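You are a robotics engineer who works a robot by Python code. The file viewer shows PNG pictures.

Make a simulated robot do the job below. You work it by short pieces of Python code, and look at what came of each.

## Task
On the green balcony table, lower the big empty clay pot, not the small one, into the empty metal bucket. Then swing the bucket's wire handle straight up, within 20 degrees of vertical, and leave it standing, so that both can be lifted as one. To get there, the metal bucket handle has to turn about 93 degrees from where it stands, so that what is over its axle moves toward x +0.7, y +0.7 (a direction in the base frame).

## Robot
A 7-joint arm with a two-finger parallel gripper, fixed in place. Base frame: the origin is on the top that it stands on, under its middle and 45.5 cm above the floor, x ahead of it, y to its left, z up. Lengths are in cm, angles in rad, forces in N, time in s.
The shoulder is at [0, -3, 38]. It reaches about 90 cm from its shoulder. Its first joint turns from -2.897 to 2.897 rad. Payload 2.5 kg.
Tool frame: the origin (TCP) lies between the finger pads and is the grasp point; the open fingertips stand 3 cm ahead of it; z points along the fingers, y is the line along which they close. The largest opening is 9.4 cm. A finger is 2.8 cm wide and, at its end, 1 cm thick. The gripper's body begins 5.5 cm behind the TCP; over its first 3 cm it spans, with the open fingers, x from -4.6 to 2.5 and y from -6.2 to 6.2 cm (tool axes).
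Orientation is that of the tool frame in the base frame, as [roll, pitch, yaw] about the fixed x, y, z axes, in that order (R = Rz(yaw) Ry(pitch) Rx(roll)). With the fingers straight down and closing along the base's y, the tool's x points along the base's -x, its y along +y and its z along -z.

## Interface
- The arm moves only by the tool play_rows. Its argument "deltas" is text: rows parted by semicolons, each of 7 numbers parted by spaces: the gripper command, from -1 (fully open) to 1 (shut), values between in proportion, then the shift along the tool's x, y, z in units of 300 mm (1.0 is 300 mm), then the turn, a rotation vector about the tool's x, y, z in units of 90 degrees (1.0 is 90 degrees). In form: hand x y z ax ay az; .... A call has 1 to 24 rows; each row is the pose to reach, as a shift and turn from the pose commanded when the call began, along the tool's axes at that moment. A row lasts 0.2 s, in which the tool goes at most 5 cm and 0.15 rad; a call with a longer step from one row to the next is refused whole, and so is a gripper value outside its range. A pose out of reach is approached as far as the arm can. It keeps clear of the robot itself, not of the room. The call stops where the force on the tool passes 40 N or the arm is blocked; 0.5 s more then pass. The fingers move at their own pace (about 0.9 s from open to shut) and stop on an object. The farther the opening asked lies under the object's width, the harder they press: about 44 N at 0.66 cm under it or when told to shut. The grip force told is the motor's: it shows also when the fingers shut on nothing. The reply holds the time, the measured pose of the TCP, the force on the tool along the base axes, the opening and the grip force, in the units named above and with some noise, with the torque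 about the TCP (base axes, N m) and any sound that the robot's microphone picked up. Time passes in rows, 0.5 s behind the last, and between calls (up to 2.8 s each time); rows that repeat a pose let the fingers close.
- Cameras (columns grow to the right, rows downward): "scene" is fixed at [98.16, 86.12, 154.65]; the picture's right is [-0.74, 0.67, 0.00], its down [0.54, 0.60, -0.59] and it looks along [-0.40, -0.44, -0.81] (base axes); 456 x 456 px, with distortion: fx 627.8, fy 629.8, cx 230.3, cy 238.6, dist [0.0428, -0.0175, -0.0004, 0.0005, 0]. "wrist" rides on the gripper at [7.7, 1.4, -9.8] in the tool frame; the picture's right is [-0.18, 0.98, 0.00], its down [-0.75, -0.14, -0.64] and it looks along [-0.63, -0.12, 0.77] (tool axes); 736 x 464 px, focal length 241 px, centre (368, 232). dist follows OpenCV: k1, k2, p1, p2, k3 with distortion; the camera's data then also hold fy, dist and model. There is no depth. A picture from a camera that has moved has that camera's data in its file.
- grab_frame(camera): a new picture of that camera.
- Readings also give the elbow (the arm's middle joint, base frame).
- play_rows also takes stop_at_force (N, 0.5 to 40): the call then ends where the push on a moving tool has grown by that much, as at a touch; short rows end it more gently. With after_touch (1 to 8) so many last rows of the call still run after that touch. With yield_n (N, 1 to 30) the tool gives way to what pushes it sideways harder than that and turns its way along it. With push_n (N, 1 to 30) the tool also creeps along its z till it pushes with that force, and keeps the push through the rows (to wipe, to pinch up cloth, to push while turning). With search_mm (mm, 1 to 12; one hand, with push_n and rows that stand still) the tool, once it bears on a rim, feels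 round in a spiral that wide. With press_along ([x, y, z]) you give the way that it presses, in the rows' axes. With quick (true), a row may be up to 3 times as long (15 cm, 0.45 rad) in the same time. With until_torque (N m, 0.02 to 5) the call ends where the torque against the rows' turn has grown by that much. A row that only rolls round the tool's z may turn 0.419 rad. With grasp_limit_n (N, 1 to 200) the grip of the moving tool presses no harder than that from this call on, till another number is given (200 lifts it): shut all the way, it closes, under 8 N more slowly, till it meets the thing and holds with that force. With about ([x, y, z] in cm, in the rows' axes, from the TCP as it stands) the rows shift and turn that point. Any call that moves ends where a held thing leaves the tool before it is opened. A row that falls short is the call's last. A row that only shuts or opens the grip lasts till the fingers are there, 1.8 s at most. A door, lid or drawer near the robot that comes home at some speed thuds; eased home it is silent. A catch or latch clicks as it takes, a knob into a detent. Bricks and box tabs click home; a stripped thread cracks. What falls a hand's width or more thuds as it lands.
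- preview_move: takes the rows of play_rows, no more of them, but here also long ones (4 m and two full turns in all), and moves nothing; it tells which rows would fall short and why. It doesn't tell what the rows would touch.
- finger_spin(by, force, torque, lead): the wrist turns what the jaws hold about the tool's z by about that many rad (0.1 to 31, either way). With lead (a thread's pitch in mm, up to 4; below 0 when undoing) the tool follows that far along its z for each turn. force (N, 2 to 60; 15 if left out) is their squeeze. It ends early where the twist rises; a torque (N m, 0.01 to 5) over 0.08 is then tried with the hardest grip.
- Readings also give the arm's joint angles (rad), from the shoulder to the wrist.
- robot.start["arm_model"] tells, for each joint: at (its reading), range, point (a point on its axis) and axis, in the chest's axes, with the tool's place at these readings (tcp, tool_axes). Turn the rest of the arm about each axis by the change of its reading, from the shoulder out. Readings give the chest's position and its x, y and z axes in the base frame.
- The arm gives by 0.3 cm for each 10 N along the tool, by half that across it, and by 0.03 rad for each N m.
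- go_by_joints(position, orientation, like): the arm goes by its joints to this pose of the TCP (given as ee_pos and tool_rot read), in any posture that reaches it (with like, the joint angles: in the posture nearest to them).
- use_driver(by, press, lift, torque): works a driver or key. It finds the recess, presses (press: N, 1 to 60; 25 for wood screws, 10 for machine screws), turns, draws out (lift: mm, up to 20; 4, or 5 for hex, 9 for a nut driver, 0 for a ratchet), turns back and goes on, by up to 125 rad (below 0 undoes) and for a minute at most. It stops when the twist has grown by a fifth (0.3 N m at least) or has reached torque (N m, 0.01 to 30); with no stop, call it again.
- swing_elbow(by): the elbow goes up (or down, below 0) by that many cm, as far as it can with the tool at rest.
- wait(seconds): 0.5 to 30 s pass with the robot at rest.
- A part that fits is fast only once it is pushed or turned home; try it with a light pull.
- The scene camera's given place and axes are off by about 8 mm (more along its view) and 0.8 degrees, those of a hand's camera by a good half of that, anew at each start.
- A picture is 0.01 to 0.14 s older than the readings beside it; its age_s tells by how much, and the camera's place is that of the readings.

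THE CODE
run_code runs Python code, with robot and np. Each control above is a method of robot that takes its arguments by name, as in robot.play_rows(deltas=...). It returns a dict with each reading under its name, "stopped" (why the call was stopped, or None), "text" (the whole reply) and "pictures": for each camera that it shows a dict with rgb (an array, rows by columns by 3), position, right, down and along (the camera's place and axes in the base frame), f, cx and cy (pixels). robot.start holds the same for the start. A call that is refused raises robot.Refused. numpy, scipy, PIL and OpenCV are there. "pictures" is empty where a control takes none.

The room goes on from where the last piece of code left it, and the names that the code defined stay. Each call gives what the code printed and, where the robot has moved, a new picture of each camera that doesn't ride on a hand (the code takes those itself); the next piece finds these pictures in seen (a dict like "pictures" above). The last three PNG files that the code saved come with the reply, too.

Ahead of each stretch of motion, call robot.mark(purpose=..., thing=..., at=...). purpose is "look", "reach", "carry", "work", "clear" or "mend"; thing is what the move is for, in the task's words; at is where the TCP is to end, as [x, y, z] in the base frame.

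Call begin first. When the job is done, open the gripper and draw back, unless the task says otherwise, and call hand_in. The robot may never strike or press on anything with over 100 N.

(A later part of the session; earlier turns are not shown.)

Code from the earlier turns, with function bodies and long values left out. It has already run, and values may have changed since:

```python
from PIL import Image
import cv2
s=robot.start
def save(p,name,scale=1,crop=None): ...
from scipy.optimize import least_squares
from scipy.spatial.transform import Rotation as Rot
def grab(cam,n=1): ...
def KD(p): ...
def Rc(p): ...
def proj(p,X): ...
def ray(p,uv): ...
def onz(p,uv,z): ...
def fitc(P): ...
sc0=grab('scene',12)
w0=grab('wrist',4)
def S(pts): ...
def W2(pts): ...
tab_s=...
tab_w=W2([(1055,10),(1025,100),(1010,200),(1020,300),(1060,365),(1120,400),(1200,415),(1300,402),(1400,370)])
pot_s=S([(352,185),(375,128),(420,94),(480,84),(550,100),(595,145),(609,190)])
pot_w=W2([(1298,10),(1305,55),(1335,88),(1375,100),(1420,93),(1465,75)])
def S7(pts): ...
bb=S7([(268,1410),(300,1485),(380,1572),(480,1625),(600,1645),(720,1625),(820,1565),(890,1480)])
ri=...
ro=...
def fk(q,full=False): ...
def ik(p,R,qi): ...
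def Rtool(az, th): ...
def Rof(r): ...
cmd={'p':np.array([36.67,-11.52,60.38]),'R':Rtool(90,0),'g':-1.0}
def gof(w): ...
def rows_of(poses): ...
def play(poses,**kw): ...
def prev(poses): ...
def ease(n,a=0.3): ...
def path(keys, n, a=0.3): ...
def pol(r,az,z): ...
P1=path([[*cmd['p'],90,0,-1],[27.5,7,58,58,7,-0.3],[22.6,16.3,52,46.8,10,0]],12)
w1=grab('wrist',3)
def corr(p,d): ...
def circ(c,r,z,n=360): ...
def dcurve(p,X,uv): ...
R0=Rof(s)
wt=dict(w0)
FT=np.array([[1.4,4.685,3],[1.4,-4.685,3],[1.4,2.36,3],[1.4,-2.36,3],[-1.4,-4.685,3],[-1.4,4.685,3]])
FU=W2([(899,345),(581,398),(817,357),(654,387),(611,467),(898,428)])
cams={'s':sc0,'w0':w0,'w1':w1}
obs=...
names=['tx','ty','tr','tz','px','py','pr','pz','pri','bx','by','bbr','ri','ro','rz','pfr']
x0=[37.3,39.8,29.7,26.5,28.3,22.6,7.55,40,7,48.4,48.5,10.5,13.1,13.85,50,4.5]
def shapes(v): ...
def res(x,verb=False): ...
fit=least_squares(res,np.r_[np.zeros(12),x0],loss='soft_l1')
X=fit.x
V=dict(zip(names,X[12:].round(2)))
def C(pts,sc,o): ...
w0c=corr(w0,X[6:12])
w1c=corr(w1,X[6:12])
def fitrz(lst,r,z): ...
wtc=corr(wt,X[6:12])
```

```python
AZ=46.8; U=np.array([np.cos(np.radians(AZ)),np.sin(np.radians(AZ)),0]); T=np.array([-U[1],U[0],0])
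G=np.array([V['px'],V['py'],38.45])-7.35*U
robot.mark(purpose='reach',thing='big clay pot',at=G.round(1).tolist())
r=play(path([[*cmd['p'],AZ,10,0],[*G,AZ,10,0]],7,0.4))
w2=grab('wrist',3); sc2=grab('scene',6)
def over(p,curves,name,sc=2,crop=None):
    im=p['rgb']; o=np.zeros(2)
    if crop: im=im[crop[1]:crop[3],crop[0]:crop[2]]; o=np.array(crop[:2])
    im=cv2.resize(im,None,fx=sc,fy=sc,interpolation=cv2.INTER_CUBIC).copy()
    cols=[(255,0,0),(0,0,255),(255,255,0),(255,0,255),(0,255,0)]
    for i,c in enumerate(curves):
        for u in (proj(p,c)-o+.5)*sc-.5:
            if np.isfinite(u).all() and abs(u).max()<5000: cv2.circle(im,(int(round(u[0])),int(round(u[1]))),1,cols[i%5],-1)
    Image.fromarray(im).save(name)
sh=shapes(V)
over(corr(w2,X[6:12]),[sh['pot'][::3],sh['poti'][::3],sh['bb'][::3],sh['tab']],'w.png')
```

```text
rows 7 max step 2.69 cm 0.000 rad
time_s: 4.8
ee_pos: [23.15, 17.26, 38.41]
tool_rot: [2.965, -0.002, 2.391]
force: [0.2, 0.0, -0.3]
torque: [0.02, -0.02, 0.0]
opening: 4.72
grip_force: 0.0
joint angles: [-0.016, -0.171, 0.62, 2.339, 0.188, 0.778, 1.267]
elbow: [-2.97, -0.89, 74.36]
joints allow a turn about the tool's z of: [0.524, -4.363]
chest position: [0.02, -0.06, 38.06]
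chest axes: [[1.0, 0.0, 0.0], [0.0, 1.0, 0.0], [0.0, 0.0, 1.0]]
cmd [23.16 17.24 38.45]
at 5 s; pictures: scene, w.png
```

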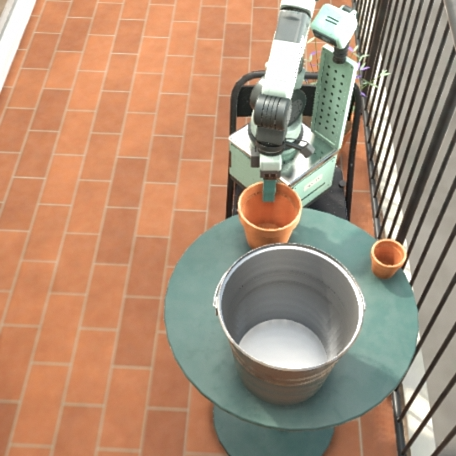

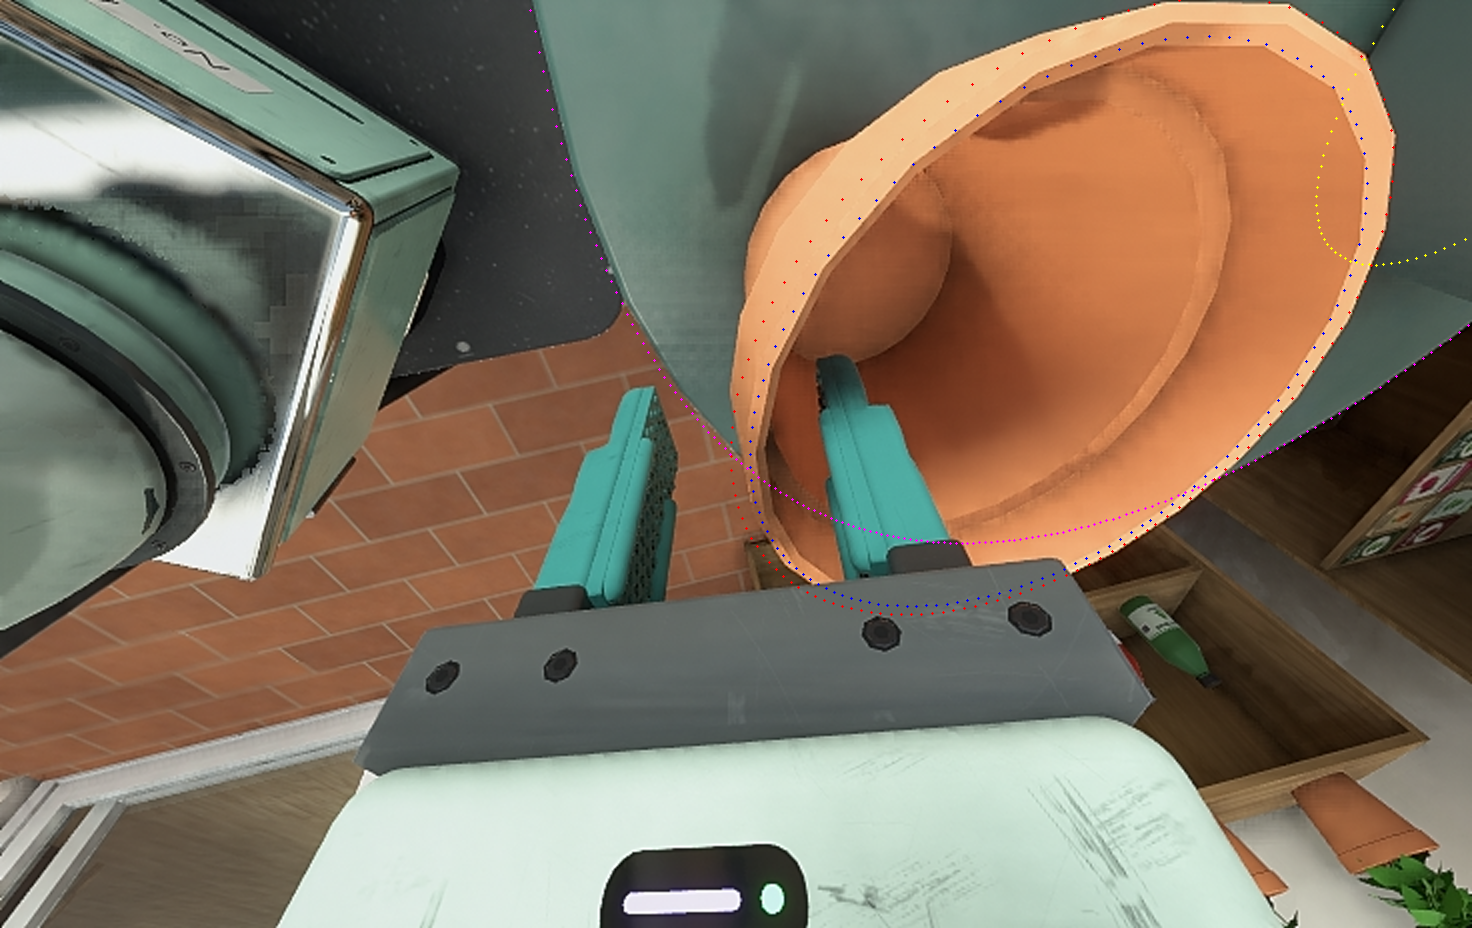

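```python
G2=G+0.25*U
r=play([(G2,cmd['R'],1.0)]*4)
w3=grab('wrist',3)
over(corr(w3,X[6:12]),[sh['pot'][::3],sh['poti'][::3]],'w.png')
```

```text
rows 4 max step 0.25 cm 0.000 rad
time_s: 5.6
ee_pos: [23.19, 17.45, 38.52]
tool_rot: [2.963, -0.002, 2.391]
force: [-0.2, -0.1, 0.7]
mean force: [-0.09, -0.35, 0.24]
torque: [0.07, -0.08, -0.05]
opening: 1.47
grip_force: 44.4
joint angles: [-0.016, -0.166, 0.623, 2.332, 0.185, 0.777, 1.272]
elbow: [-3.05, -0.91, 74.57]
joints allow a turn about the tool's z of: [0.698, -4.363]
chest position: [0.02, -0.06, 38.06]
chest axes: [[1.0, 0.0, 0.0], [0.0, 1.0, 0.0], [0.0, 0.0, 1.0]]
cmd [23.33 17.42 38.45]
at 6 s; pictures: scene, w.png
```

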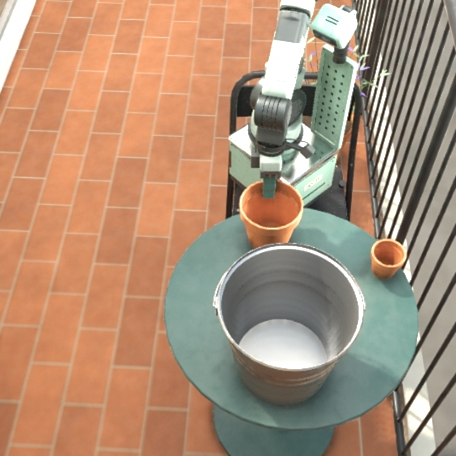

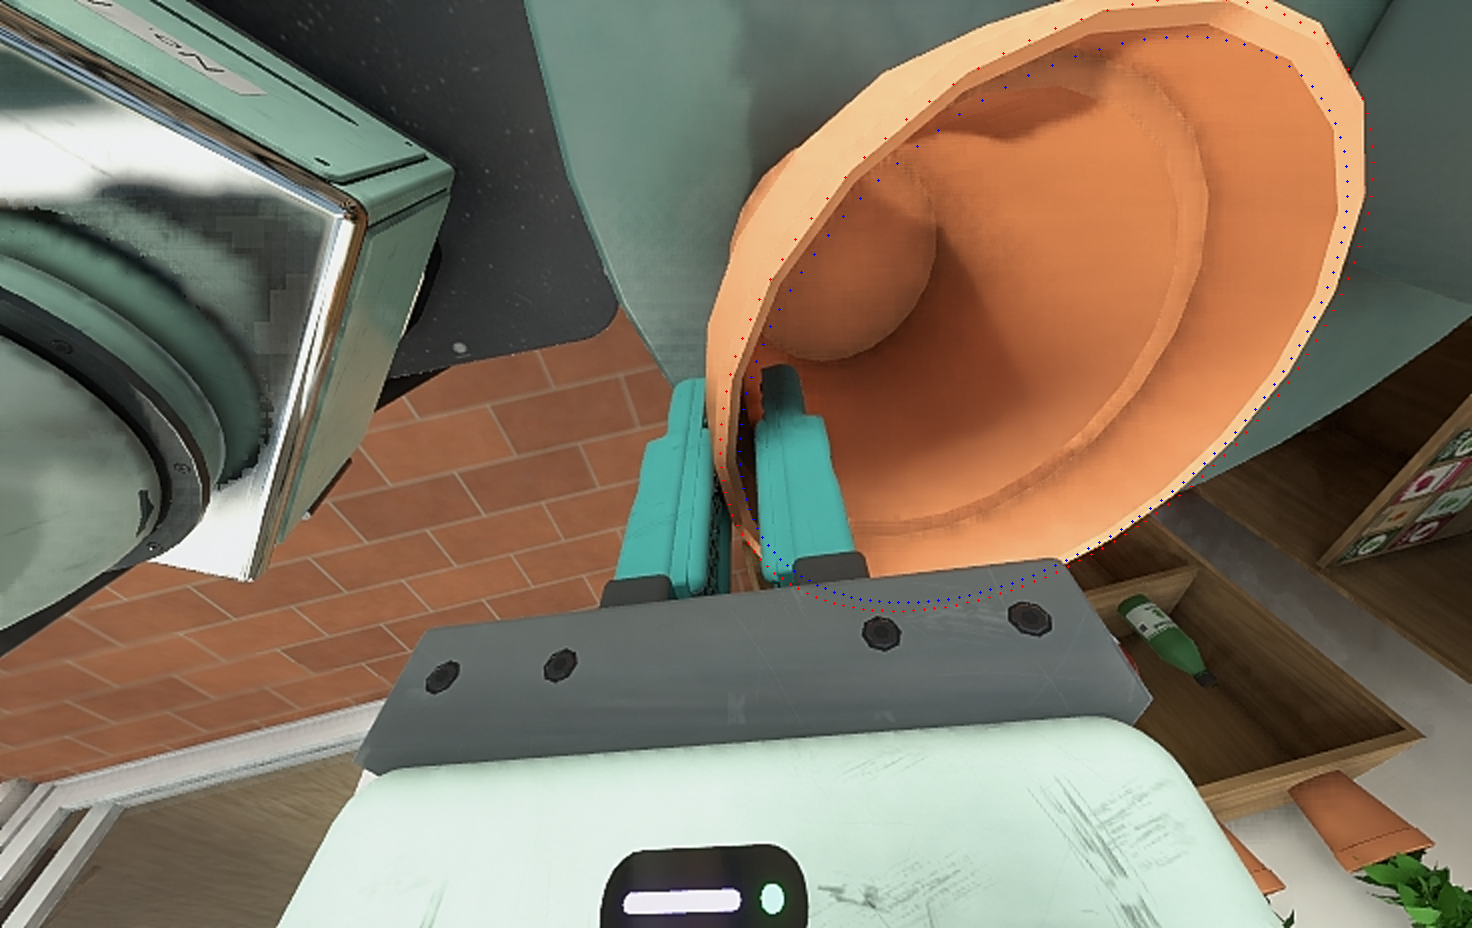

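```python
B=np.array([V['bx'],V['by'],0])
def bp(u,z,t=0): return B+u*U+t*T+[0,0,z]
print('grasp in bucket frame',(G2-B)@U,(G2-B)@T)
robot.mark(purpose='carry',thing='big clay pot',at=bp(-4.8,39).round(1).tolist())
r=play(path([[*G2,AZ,10,1],[*(G2+[0,0,6]+0.2*U),AZ,11,1],[*bp(-37.5,58,-1.6),AZ,16,1],[*bp(-31.5,65,-1.0),AZ,21,1]],13,0.35))
w4=grab('wrist',3); sc4=grab('scene',6)
over(corr(w4,X[6:12]),[sh['ro'][::3],sh['ri'][::3],sh['bb'][::3],sh['tab']],'w.png')
```

```text
grasp in bucket frame -40.604958653685074 -2.6965803557196577
rows 13 max step 3.07 cm 0.025 rad
time_s: 8.7
ee_pos: [28.27, 25.18, 65.17]
tool_rot: [2.777, 0.007, 2.387]
force: [-0.5, -0.4, -3.5]
torque: [-0.2, 0.21, 0.0]
opening: 1.48
grip_force: 43.6
joint angles: [-0.024, -0.084, 0.681, 1.452, 0.087, 1.395, 1.466]
elbow: [-0.33, -0.87, 74.77]
joints allow a turn about the tool's z of: [1.571, -4.363]
chest position: [0.02, -0.06, 38.06]
chest axes: [[1.0, 0.0, 0.0], [0.0, 1.0, 0.0], [0.0, 0.0, 1.0]]
cmd [28.33 25.22 65.  ]
at 9 s; pictures: scene, w.png
```

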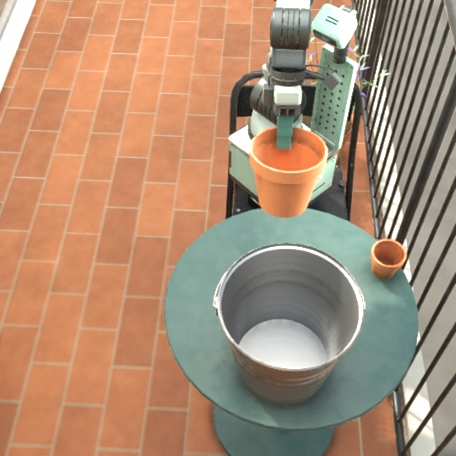

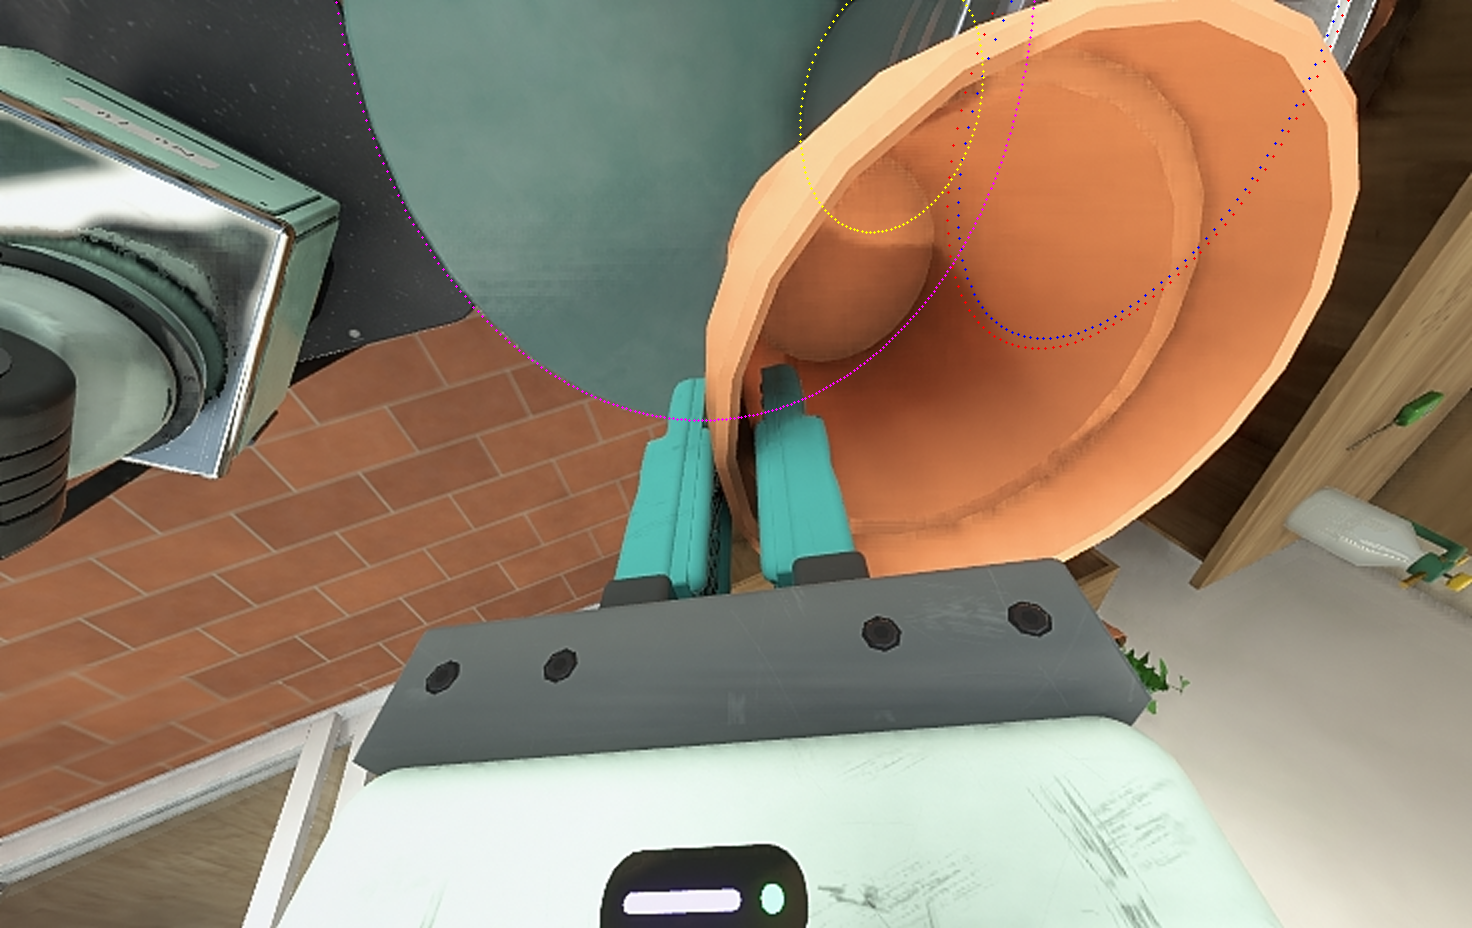

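```python
over(corr(w4,X[6:12]),[sh['ro'],sh['ri'],sh['bb']],'a.png',8,(390,0,540,80))
over(corr(w4,X[6:12]),[sh['ro'],sh['ri'],sh['bb']],'b.png',10,(630,0,720,55))
# pot pose in the tool frame, from the rim in the wrist picture
rim_uv=W2([(1320,28),(1358,100),(1358,190),(1328,290),(1280,385),(1215,458),(1140,515),(1065,560)])
rin_uv=W2([(1200,21),(1285,58),(1327,125),(1333,210),(1310,295),(1262,385),(1205,455),(1130,512),(1095,35),(975,80),(855,185),(772,300),(738,410),(738,480)])
pf_uv=W2([(885,160),(918,185),(933,235),(920,295),(880,342),(825,362),(775,345)])
Rg=Rtool(AZ,10); pc_t=Rg.T@(np.array([V['px'],V['py'],39.2])-G2); 
def potcurve(x,r,dz):
    c=circ((0,0),r,dz)@Rg
    return Rot.from_rotvec(np.radians(x[3:6])).apply(c)+pc_t+x[:3]
f=least_squares(lambda x:np.r_[dcurve(wtc,potcurve(x,7.72,0),rim_uv),dcurve(wtc,potcurve(x,7.1,-.1),rin_uv),dcurve(wtc,potcurve(x,4.48,-12.75),pf_uv),x[3:]/5],np.zeros(6)); PX=f.x; print(pc_t.round(2),PX.round(2),f.fun.std())
POT=np.concatenate([potcurve(PX,r_,dz)[::10] for r_,dz in[(7.8,0),(7.75,-2.8),(7,-3.8),(6.2,-8.5),(5.5,-13.2),(5.2,-13.7)]])
def box(x,y,z): return np.array([[a,b,c] for a in np.linspace(*x,3) for b in np.linspace(*y,3) for c in np.linspace(*z,8)])
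HAND=np.r_[box((-2.7,2.7),(-4.8,4.8),(-12.5,-5.4)),box((-4.6,0),(-2.5,2.5),(-12.5,-5.4)),box((7,10.5),(0,3.5),(-13,-8.5)),np.concatenate([circ((0,0),4.3,z,24) for z in(-13,-15,-17,-19)])]
def clear(P):
    rr=np.hypot(P[:,0]-B[0],P[:,1]-B[1]); Q=np.c_[rr,P[:,2]]; best=1e9
    for a,b in[((9.8,25.5),(13.0,50.4)),((13.0,50.4),(15.5,50.0))]:
        a=np.array(a); e=np.array(b)-a; t=np.clip((Q-a)@e/(e@e),0,1); best=min(best,np.linalg.norm(Q-a-t[:,None]*e,axis=1).min())
    return best
P3=path([[*cmd['p'],AZ,21,1],[*bp(-21,65.2,-.6),AZ,27,1],[*bp(-14,62.5,-.5),AZ,28,1],[*bp(-8.5,54,-.5),AZ,21,1],[*bp(-5.5,46,-.5),AZ,13,1]],14,0.3)
q=np.array(r['joint angles'])
for p,R,g in P3:
    q,e=ik(p,R,q); print(((p-B)@U).round(1),p[2].round(1),'pot %.1f hand %.1f'%(clear(POT@R.T+p),clear(HAND@R.T+p)),q.round(2),round(e,2))
prev(P3)
over(corr(sc4,X[:6]),[POT@Rof(r).T+r['ee_pos'],sh['ri'][::4],sh['ro'][::4]],'c.png',4,(200,110,380,410))
```

```text
[-0.    7.12  0.49] [ 0.39 -0.05  0.12  0.96 -1.34 -0.08] 2.0170056895153907
-30.7 65.0 pot 4.6 hand 25.3 [-0.03 -0.06  0.69  1.44  0.08  1.37  1.48] 0.0
-28.9 65.1 pot 4.6 hand 24.6 [-0.05 -0.01  0.72  1.4   0.03  1.35  1.53] 0.0
-26.1 65.2 pot 4.4 hand 23.7 [-0.1   0.06  0.74  1.34 -0.05  1.32  1.59] 0.0
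-23.0 65.2 pot 3.7 hand 22.3 [-0.18  0.16  0.75  1.26 -0.15  1.31  1.65] 0.0
-19.7 65.1 pot 2.9 hand 20.7 [-0.27  0.27  0.74  1.15 -0.24  1.32  1.7 ] 0.0
-16.3 63.9 pot 2.7 hand 18.0 [-0.35  0.37  0.72  1.06 -0.32  1.32  1.73] 0.0
-13.5 62.1 pot 4.6 hand 15.4 [-0.41  0.44  0.7   1.   -0.37  1.31  1.75] 0.0
-11.5 59.7 pot 4.8 hand 12.7 [-0.45  0.52  0.68  0.95 -0.4   1.31  1.75] 0.0
-9.8 56.7 pot 5.1 hand 9.7 [-0.49  0.59  0.66  0.91 -0.43  1.33  1.76] 0.0
-8.3 53.6 pot 4.5 hand 6.8 [-0.52  0.67  0.64  0.86 -0.45  1.35  1.75] 0.0
-7.1 50.8 pot 4.7 hand 4.1 [-0.55  0.74  0.63  0.8  -0.46  1.38  1.75] 0.0
-6.2 48.4 pot 3.9 hand 1.9 [-0.58  0.8   0.61  0.75 -0.47  1.41  1.74] 0.0
-5.7 46.7 pot 3.1 hand 1.0 [-0.6   0.85  0.61  0.71 -0.48  1.44  1.73] 0.0
-5.5 46.0 pot 2.8 hand 1.1 [-0.6   0.86  0.6   0.69 -0.48  1.45  1.73] 0.0
rows 14 max step 3.62 cm 0.050 rad
every row is in reach
at 9 s; pictures: scene, a.png, b.png, c.png
```

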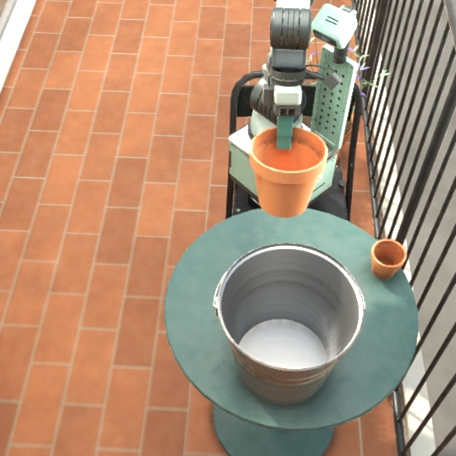

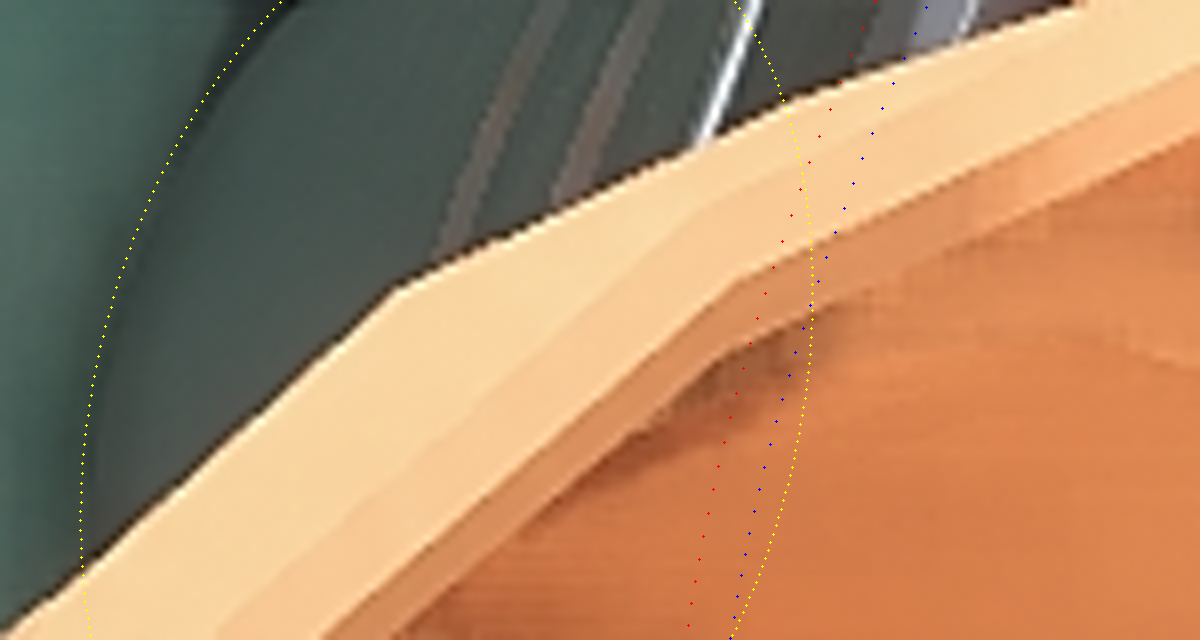

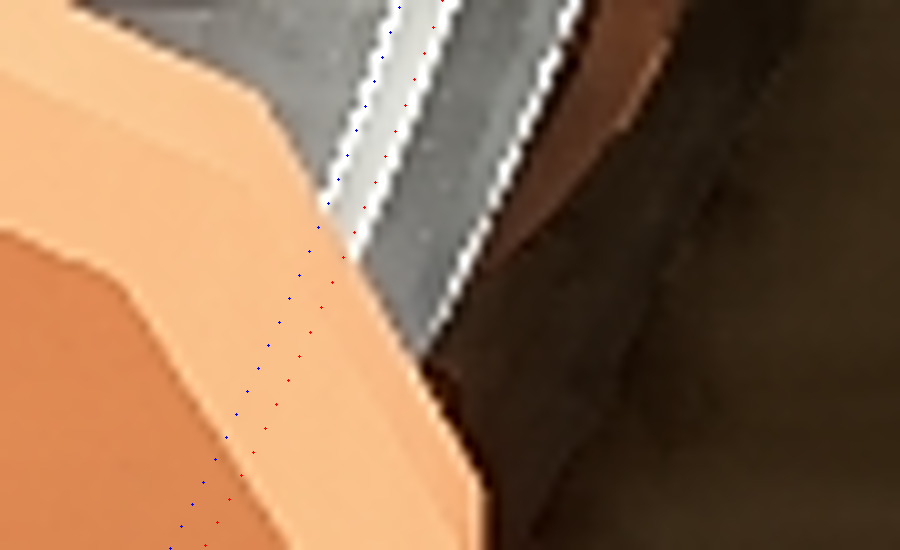

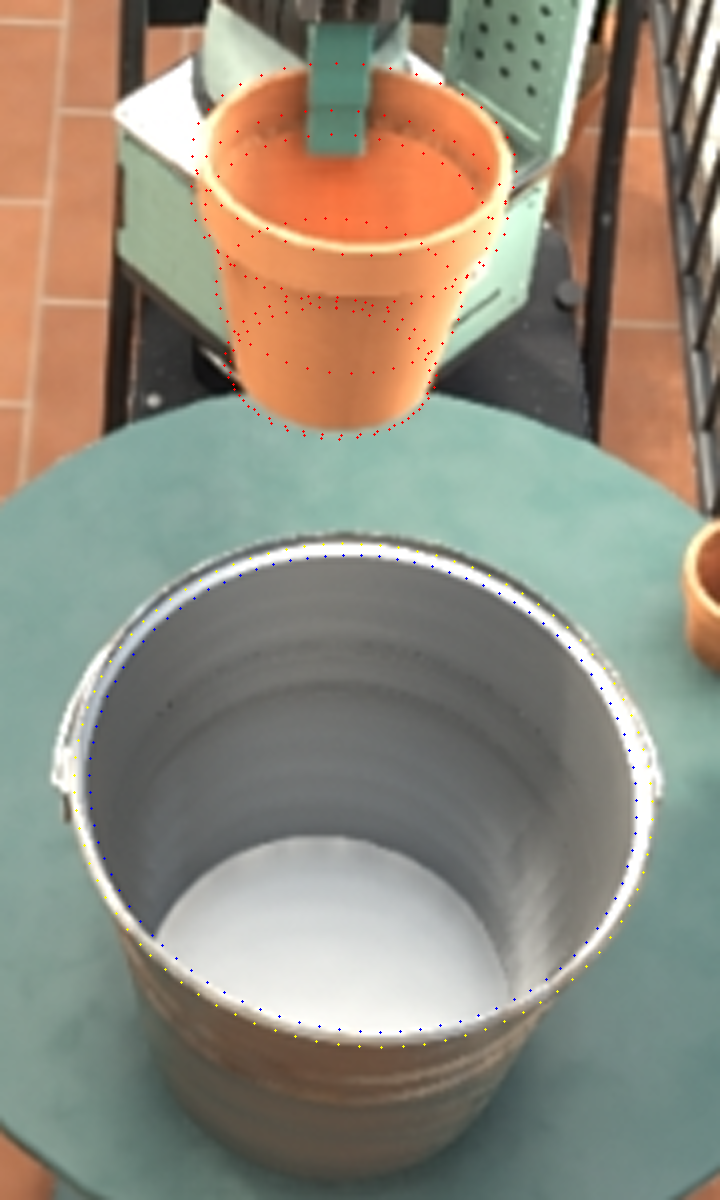

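```python
cams.update(w2=w2,w4=w4)
obs+= [('w4','ro',np.r_[C([(585,3),(510,185),(432,350)],10,(630,0)),C([(885,5),(860,60)],8,(390,0))]),
 ('w4','ri',C([(981,3),(968,35)],8,(390,0))),
 ('w4','bb',C([(298,3),(235,85),(165,205),(118,340),(98,480)],8,(390,0))),
 ('w2','pot',W2([(1290,6),(1366,56),(1394,135),(1388,230),(1350,322),(1292,410),(1222,480),(1145,532),(1075,572)]))]
fit=least_squares(res,X,loss='soft_l1'); X=fit.x; res(X,True)
V=dict(zip(names,X[12:].round(2))); print(X[:12].round(2)); print({k:float(v) for k,v in V.items()})
sh=shapes(V)
over(corr(w4,X[6:12]),[sh['ro'],sh['ri'],sh['bb'],sh['tab']],'a.png',4,(380,0,720,80))
over(corr(sc4,X[:6]),[POT@Rof(r).T+r['ee_pos'],sh['ri'][::4],sh['ro'][::4],sh['bb'][::4]],'c.png',4,(200,110,380,410))
```

```text
s tab 0.38 0.62
w0 tab -0.09 0.81
s pot -0.23 0.39
w0 pot 0.17 0.47
w1 tab -0.73 1.15
w1 pot -0.0 1.37
w1 poti -0.31 1.28
s bb 0.41 1.21
s ri -0.07 0.67
s ro -0.54 0.38
w1 bb 0.5 0.72
w0 bb 0.5 0.9
w1 pf 0.26 0.92
w4 ro 3.25 0.62
w4 ri 0.24 0.09
w4 bb -0.91 0.2
w2 pot 0.38 1.06
[-0.07 -1.11 -1.8   0.64  0.15 -0.12 -0.1  -0.41  0.1  -0.21  0.36  0.24]
{'tx': 37.56, 'ty': 39.96, 'tr': 30.04, 'tz': 25.08, 'px': 28.24, 'py': 22.54, 'pr': 7.75, 'pz': 39.11, 'pri': 7.27, 'bx': 49.41, 'by': 48.99, 'bbr': 10.16, 'ri': 13.1, 'ro': 13.94, 'rz': 51.01, 'pfr': 4.52}
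at 9 s; pictures: a.png, c.png
```

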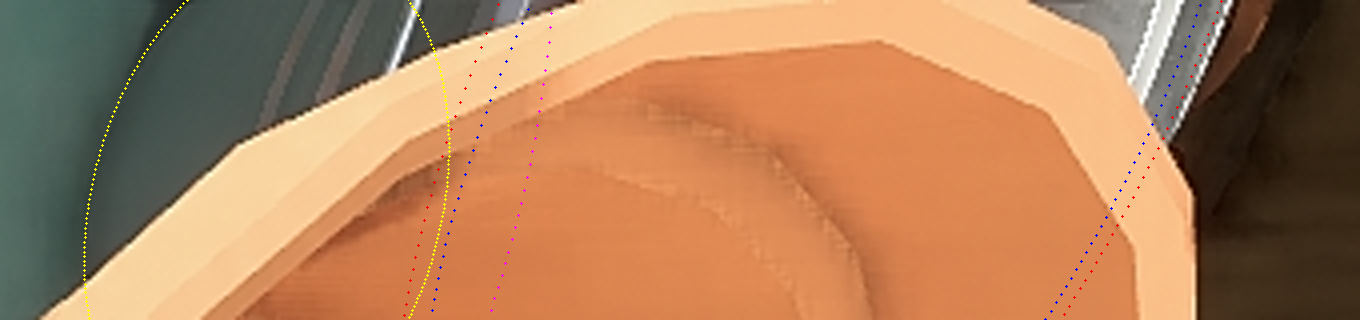

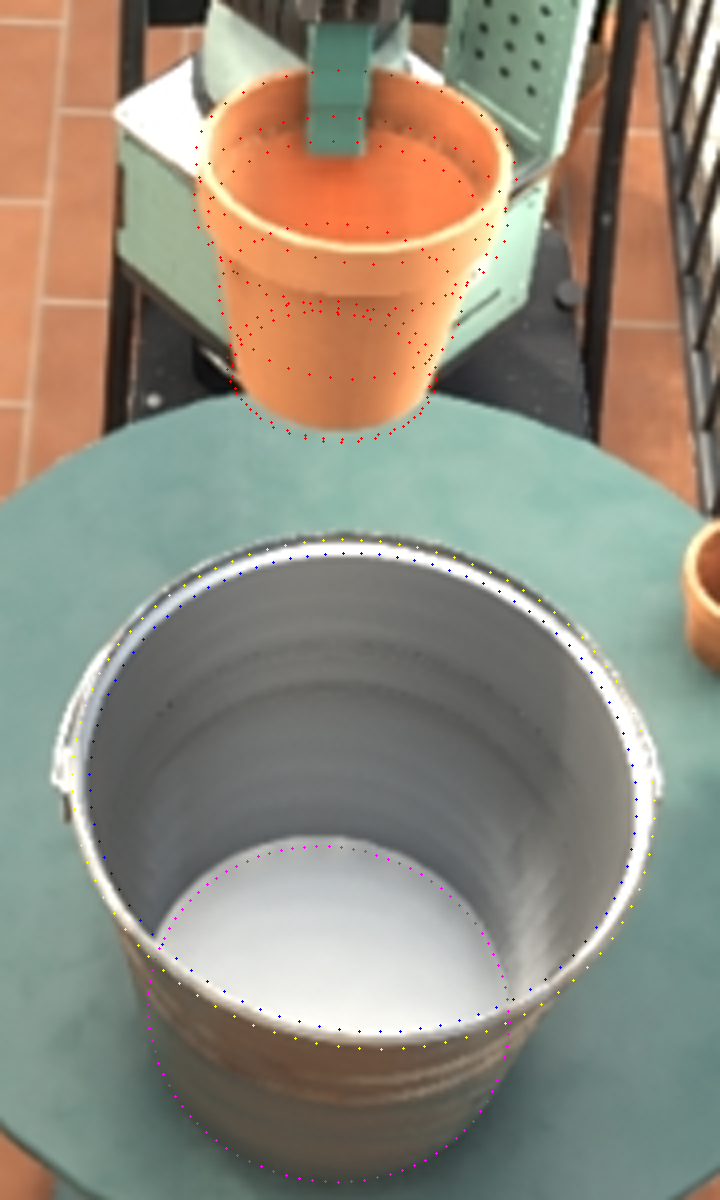

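```python
B=np.array([V['bx'],V['by'],0]); RZ=51.2
def clear(P):
    rr=np.hypot(P[:,0]-B[0],P[:,1]-B[1]); Q=np.c_[rr,P[:,2]]; best=1e9
    for a,b in[((9.8,25.5),(13.0,RZ)),((13.0,RZ),(13.9,RZ)),((13.9,RZ),(15.6,RZ-1))]:
        a=np.array(a); e=np.array(b)-a; t=np.clip((Q-a)@e/(e@e),0,1); best=min(best,np.linalg.norm(Q-a-t[:,None]*e,axis=1).min())
    return best
P3=path([[*cmd['p'],AZ,21,1],[*bp(-21.5,66.3,-.6),AZ,28,1],[*bp(-14,63.3,-.5),AZ,29,1],[*bp(-7.6,52.5,-.5),AZ,19,1]],11,0.3)
q=np.array(r['joint angles']); ok=True
for p,R,g in P3:
    q,e=ik(p,R,q); c1,c2=clear(POT@R.T+p),clear(HAND@R.T+p); ok&=min(c1,c2)>2.3
    print(((p-B)@U).round(1),p[2].round(1),'pot %.1f hand %.1f'%(c1,c2),q.round(2),round(e,2))
pv=robot.preview_move(deltas=rows_of(P3))['text']; print(pv)
if ok and 'every row is in reach' in pv:
    r=play(P3)
    w5=grab('wrist',3); sc5=grab('scene',6)
    over(corr(w5,X[6:12]),[sh['ro'][::3],sh['ri'][::3],sh['bb'][::3],sh['tab'][::2]],'w.png')
    save(sc5,'c.png',4,(200,130,380,410))
```

```text
-30.8 65.3 pot 4.4 hand 25.4 [-0.03 -0.06  0.7   1.43  0.07  1.38  1.49] 0.0
-28.4 65.9 pot 4.6 hand 24.9 [-0.06  0.01  0.72  1.37  0.01  1.35  1.54] 0.0
-25.2 66.2 pot 4.6 hand 23.9 [-0.13  0.1   0.75  1.28 -0.09  1.32  1.61] 0.0
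-21.7 66.3 pot 3.8 hand 22.4 [-0.22  0.21  0.74  1.18 -0.19  1.32  1.67] 0.0
-18.1 65.5 pot 2.6 hand 20.0 [-0.32  0.32  0.72  1.07 -0.29  1.33  1.72] 0.0
-14.7 63.8 pot 3.8 hand 16.8 [-0.39  0.41  0.7   0.99 -0.35  1.32  1.74] 0.0
-12.3 61.8 pot 5.2 hand 14.0 [-0.44  0.49  0.68  0.94 -0.39  1.31  1.74] 0.0
-10.2 59.1 pot 5.7 hand 11.0 [-0.49  0.57  0.66  0.88 -0.43  1.33  1.75] 0.0
-8.6 56.0 pot 4.9 hand 8.0 [-0.53  0.65  0.64  0.82 -0.45  1.36  1.74] 0.0
-7.8 53.6 pot 4.8 hand 5.8 [-0.55  0.7   0.63  0.79 -0.46  1.39  1.74] 0.0
-7.6 52.5 pot 4.8 hand 4.8 [-0.56  0.72  0.63  0.78 -0.46  1.4   1.74] 0.0
rows 11 max step 3.79 cm 0.056 rad
every row is in reach
rows 11 max step 3.79 cm 0.056 rad
time_s: 11.9
ee_pos: [44.59, 43.13, 52.58]
tool_rot: [2.806, 0.001, 2.393]
force: [0.3, 0.0, -3.6]
torque: [-0.23, 0.19, 0.01]
opening: 1.48
grip_force: 44.4
joint angles: [-0.531, 0.733, 0.695, 0.784, -0.51, 1.407, 1.754]
elbow: [21.61, 12.76, 63.24]
joints allow a turn about the tool's z of: [1.396, -4.887]
chest position: [0.02, -0.06, 38.06]
chest axes: [[1.0, 0.0, -0.0001], [0.0, 1.0, -0.0001], [0.0001, 0.0001, 1.0]]
cmd [44.57 43.11 52.5 ]
at 12 s; pictures: scene, w.png, c.png
```

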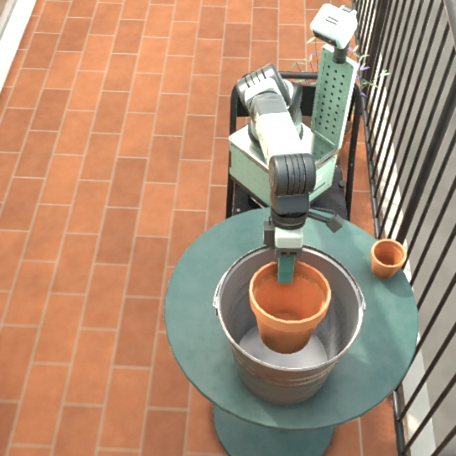

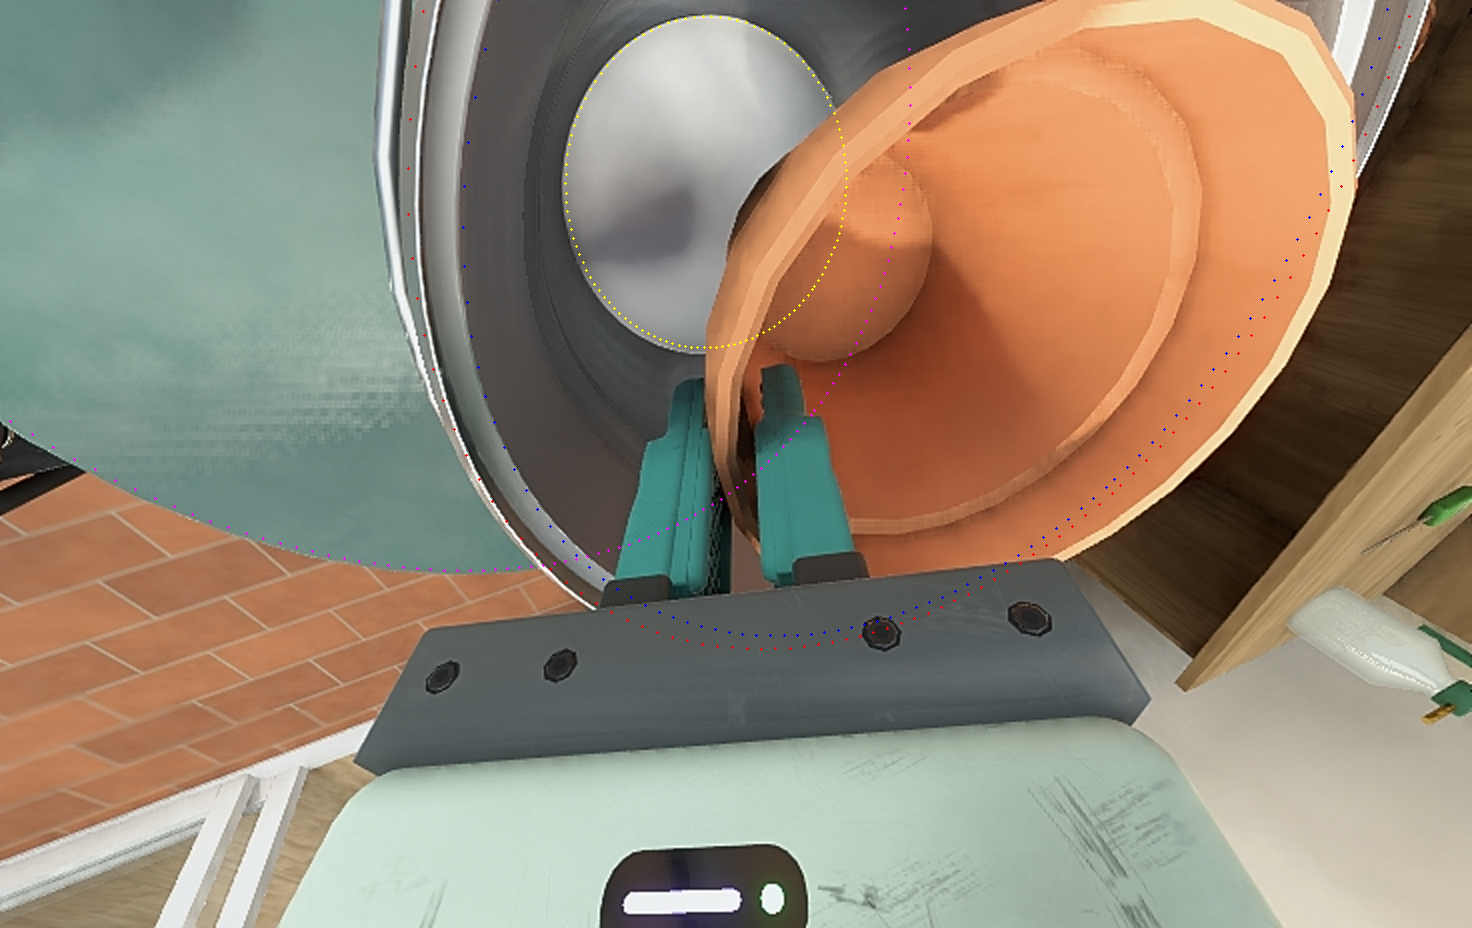

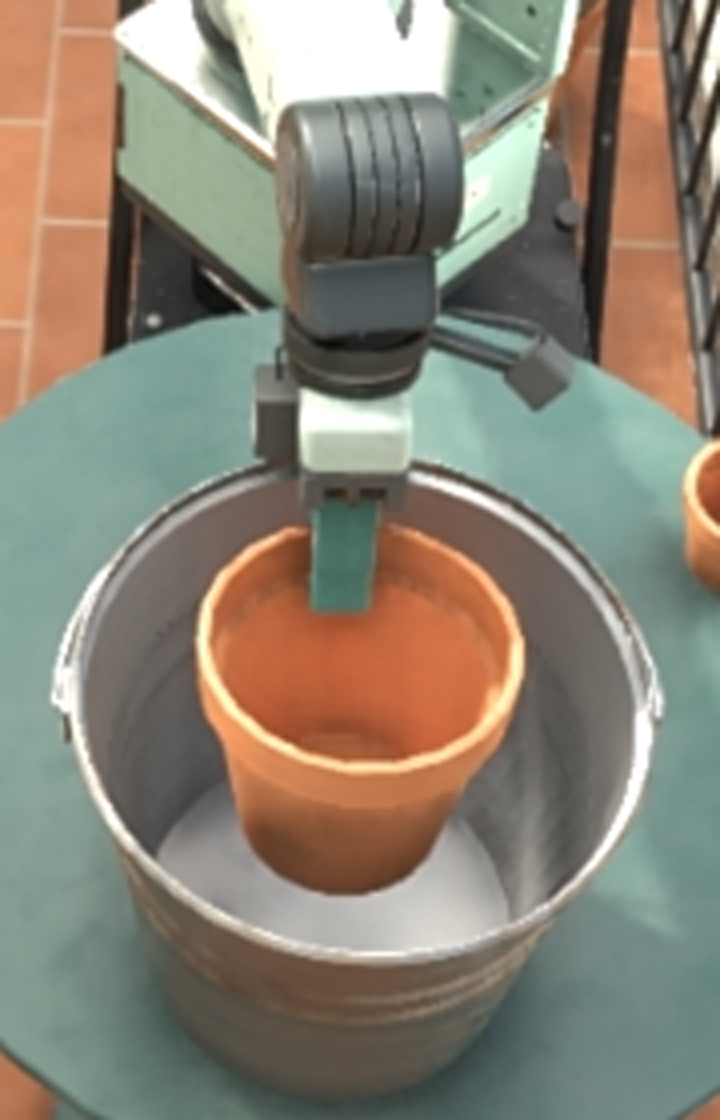

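```python
save(w5,'a.png',5,(170,0,330,310)); save(w5,'b.png',8,(640,0,736,110))
save(sc4,'c.png',8,(205,235,375,385))
```

```text
at 12 s; pictures: a.png, b.png, c.png
```

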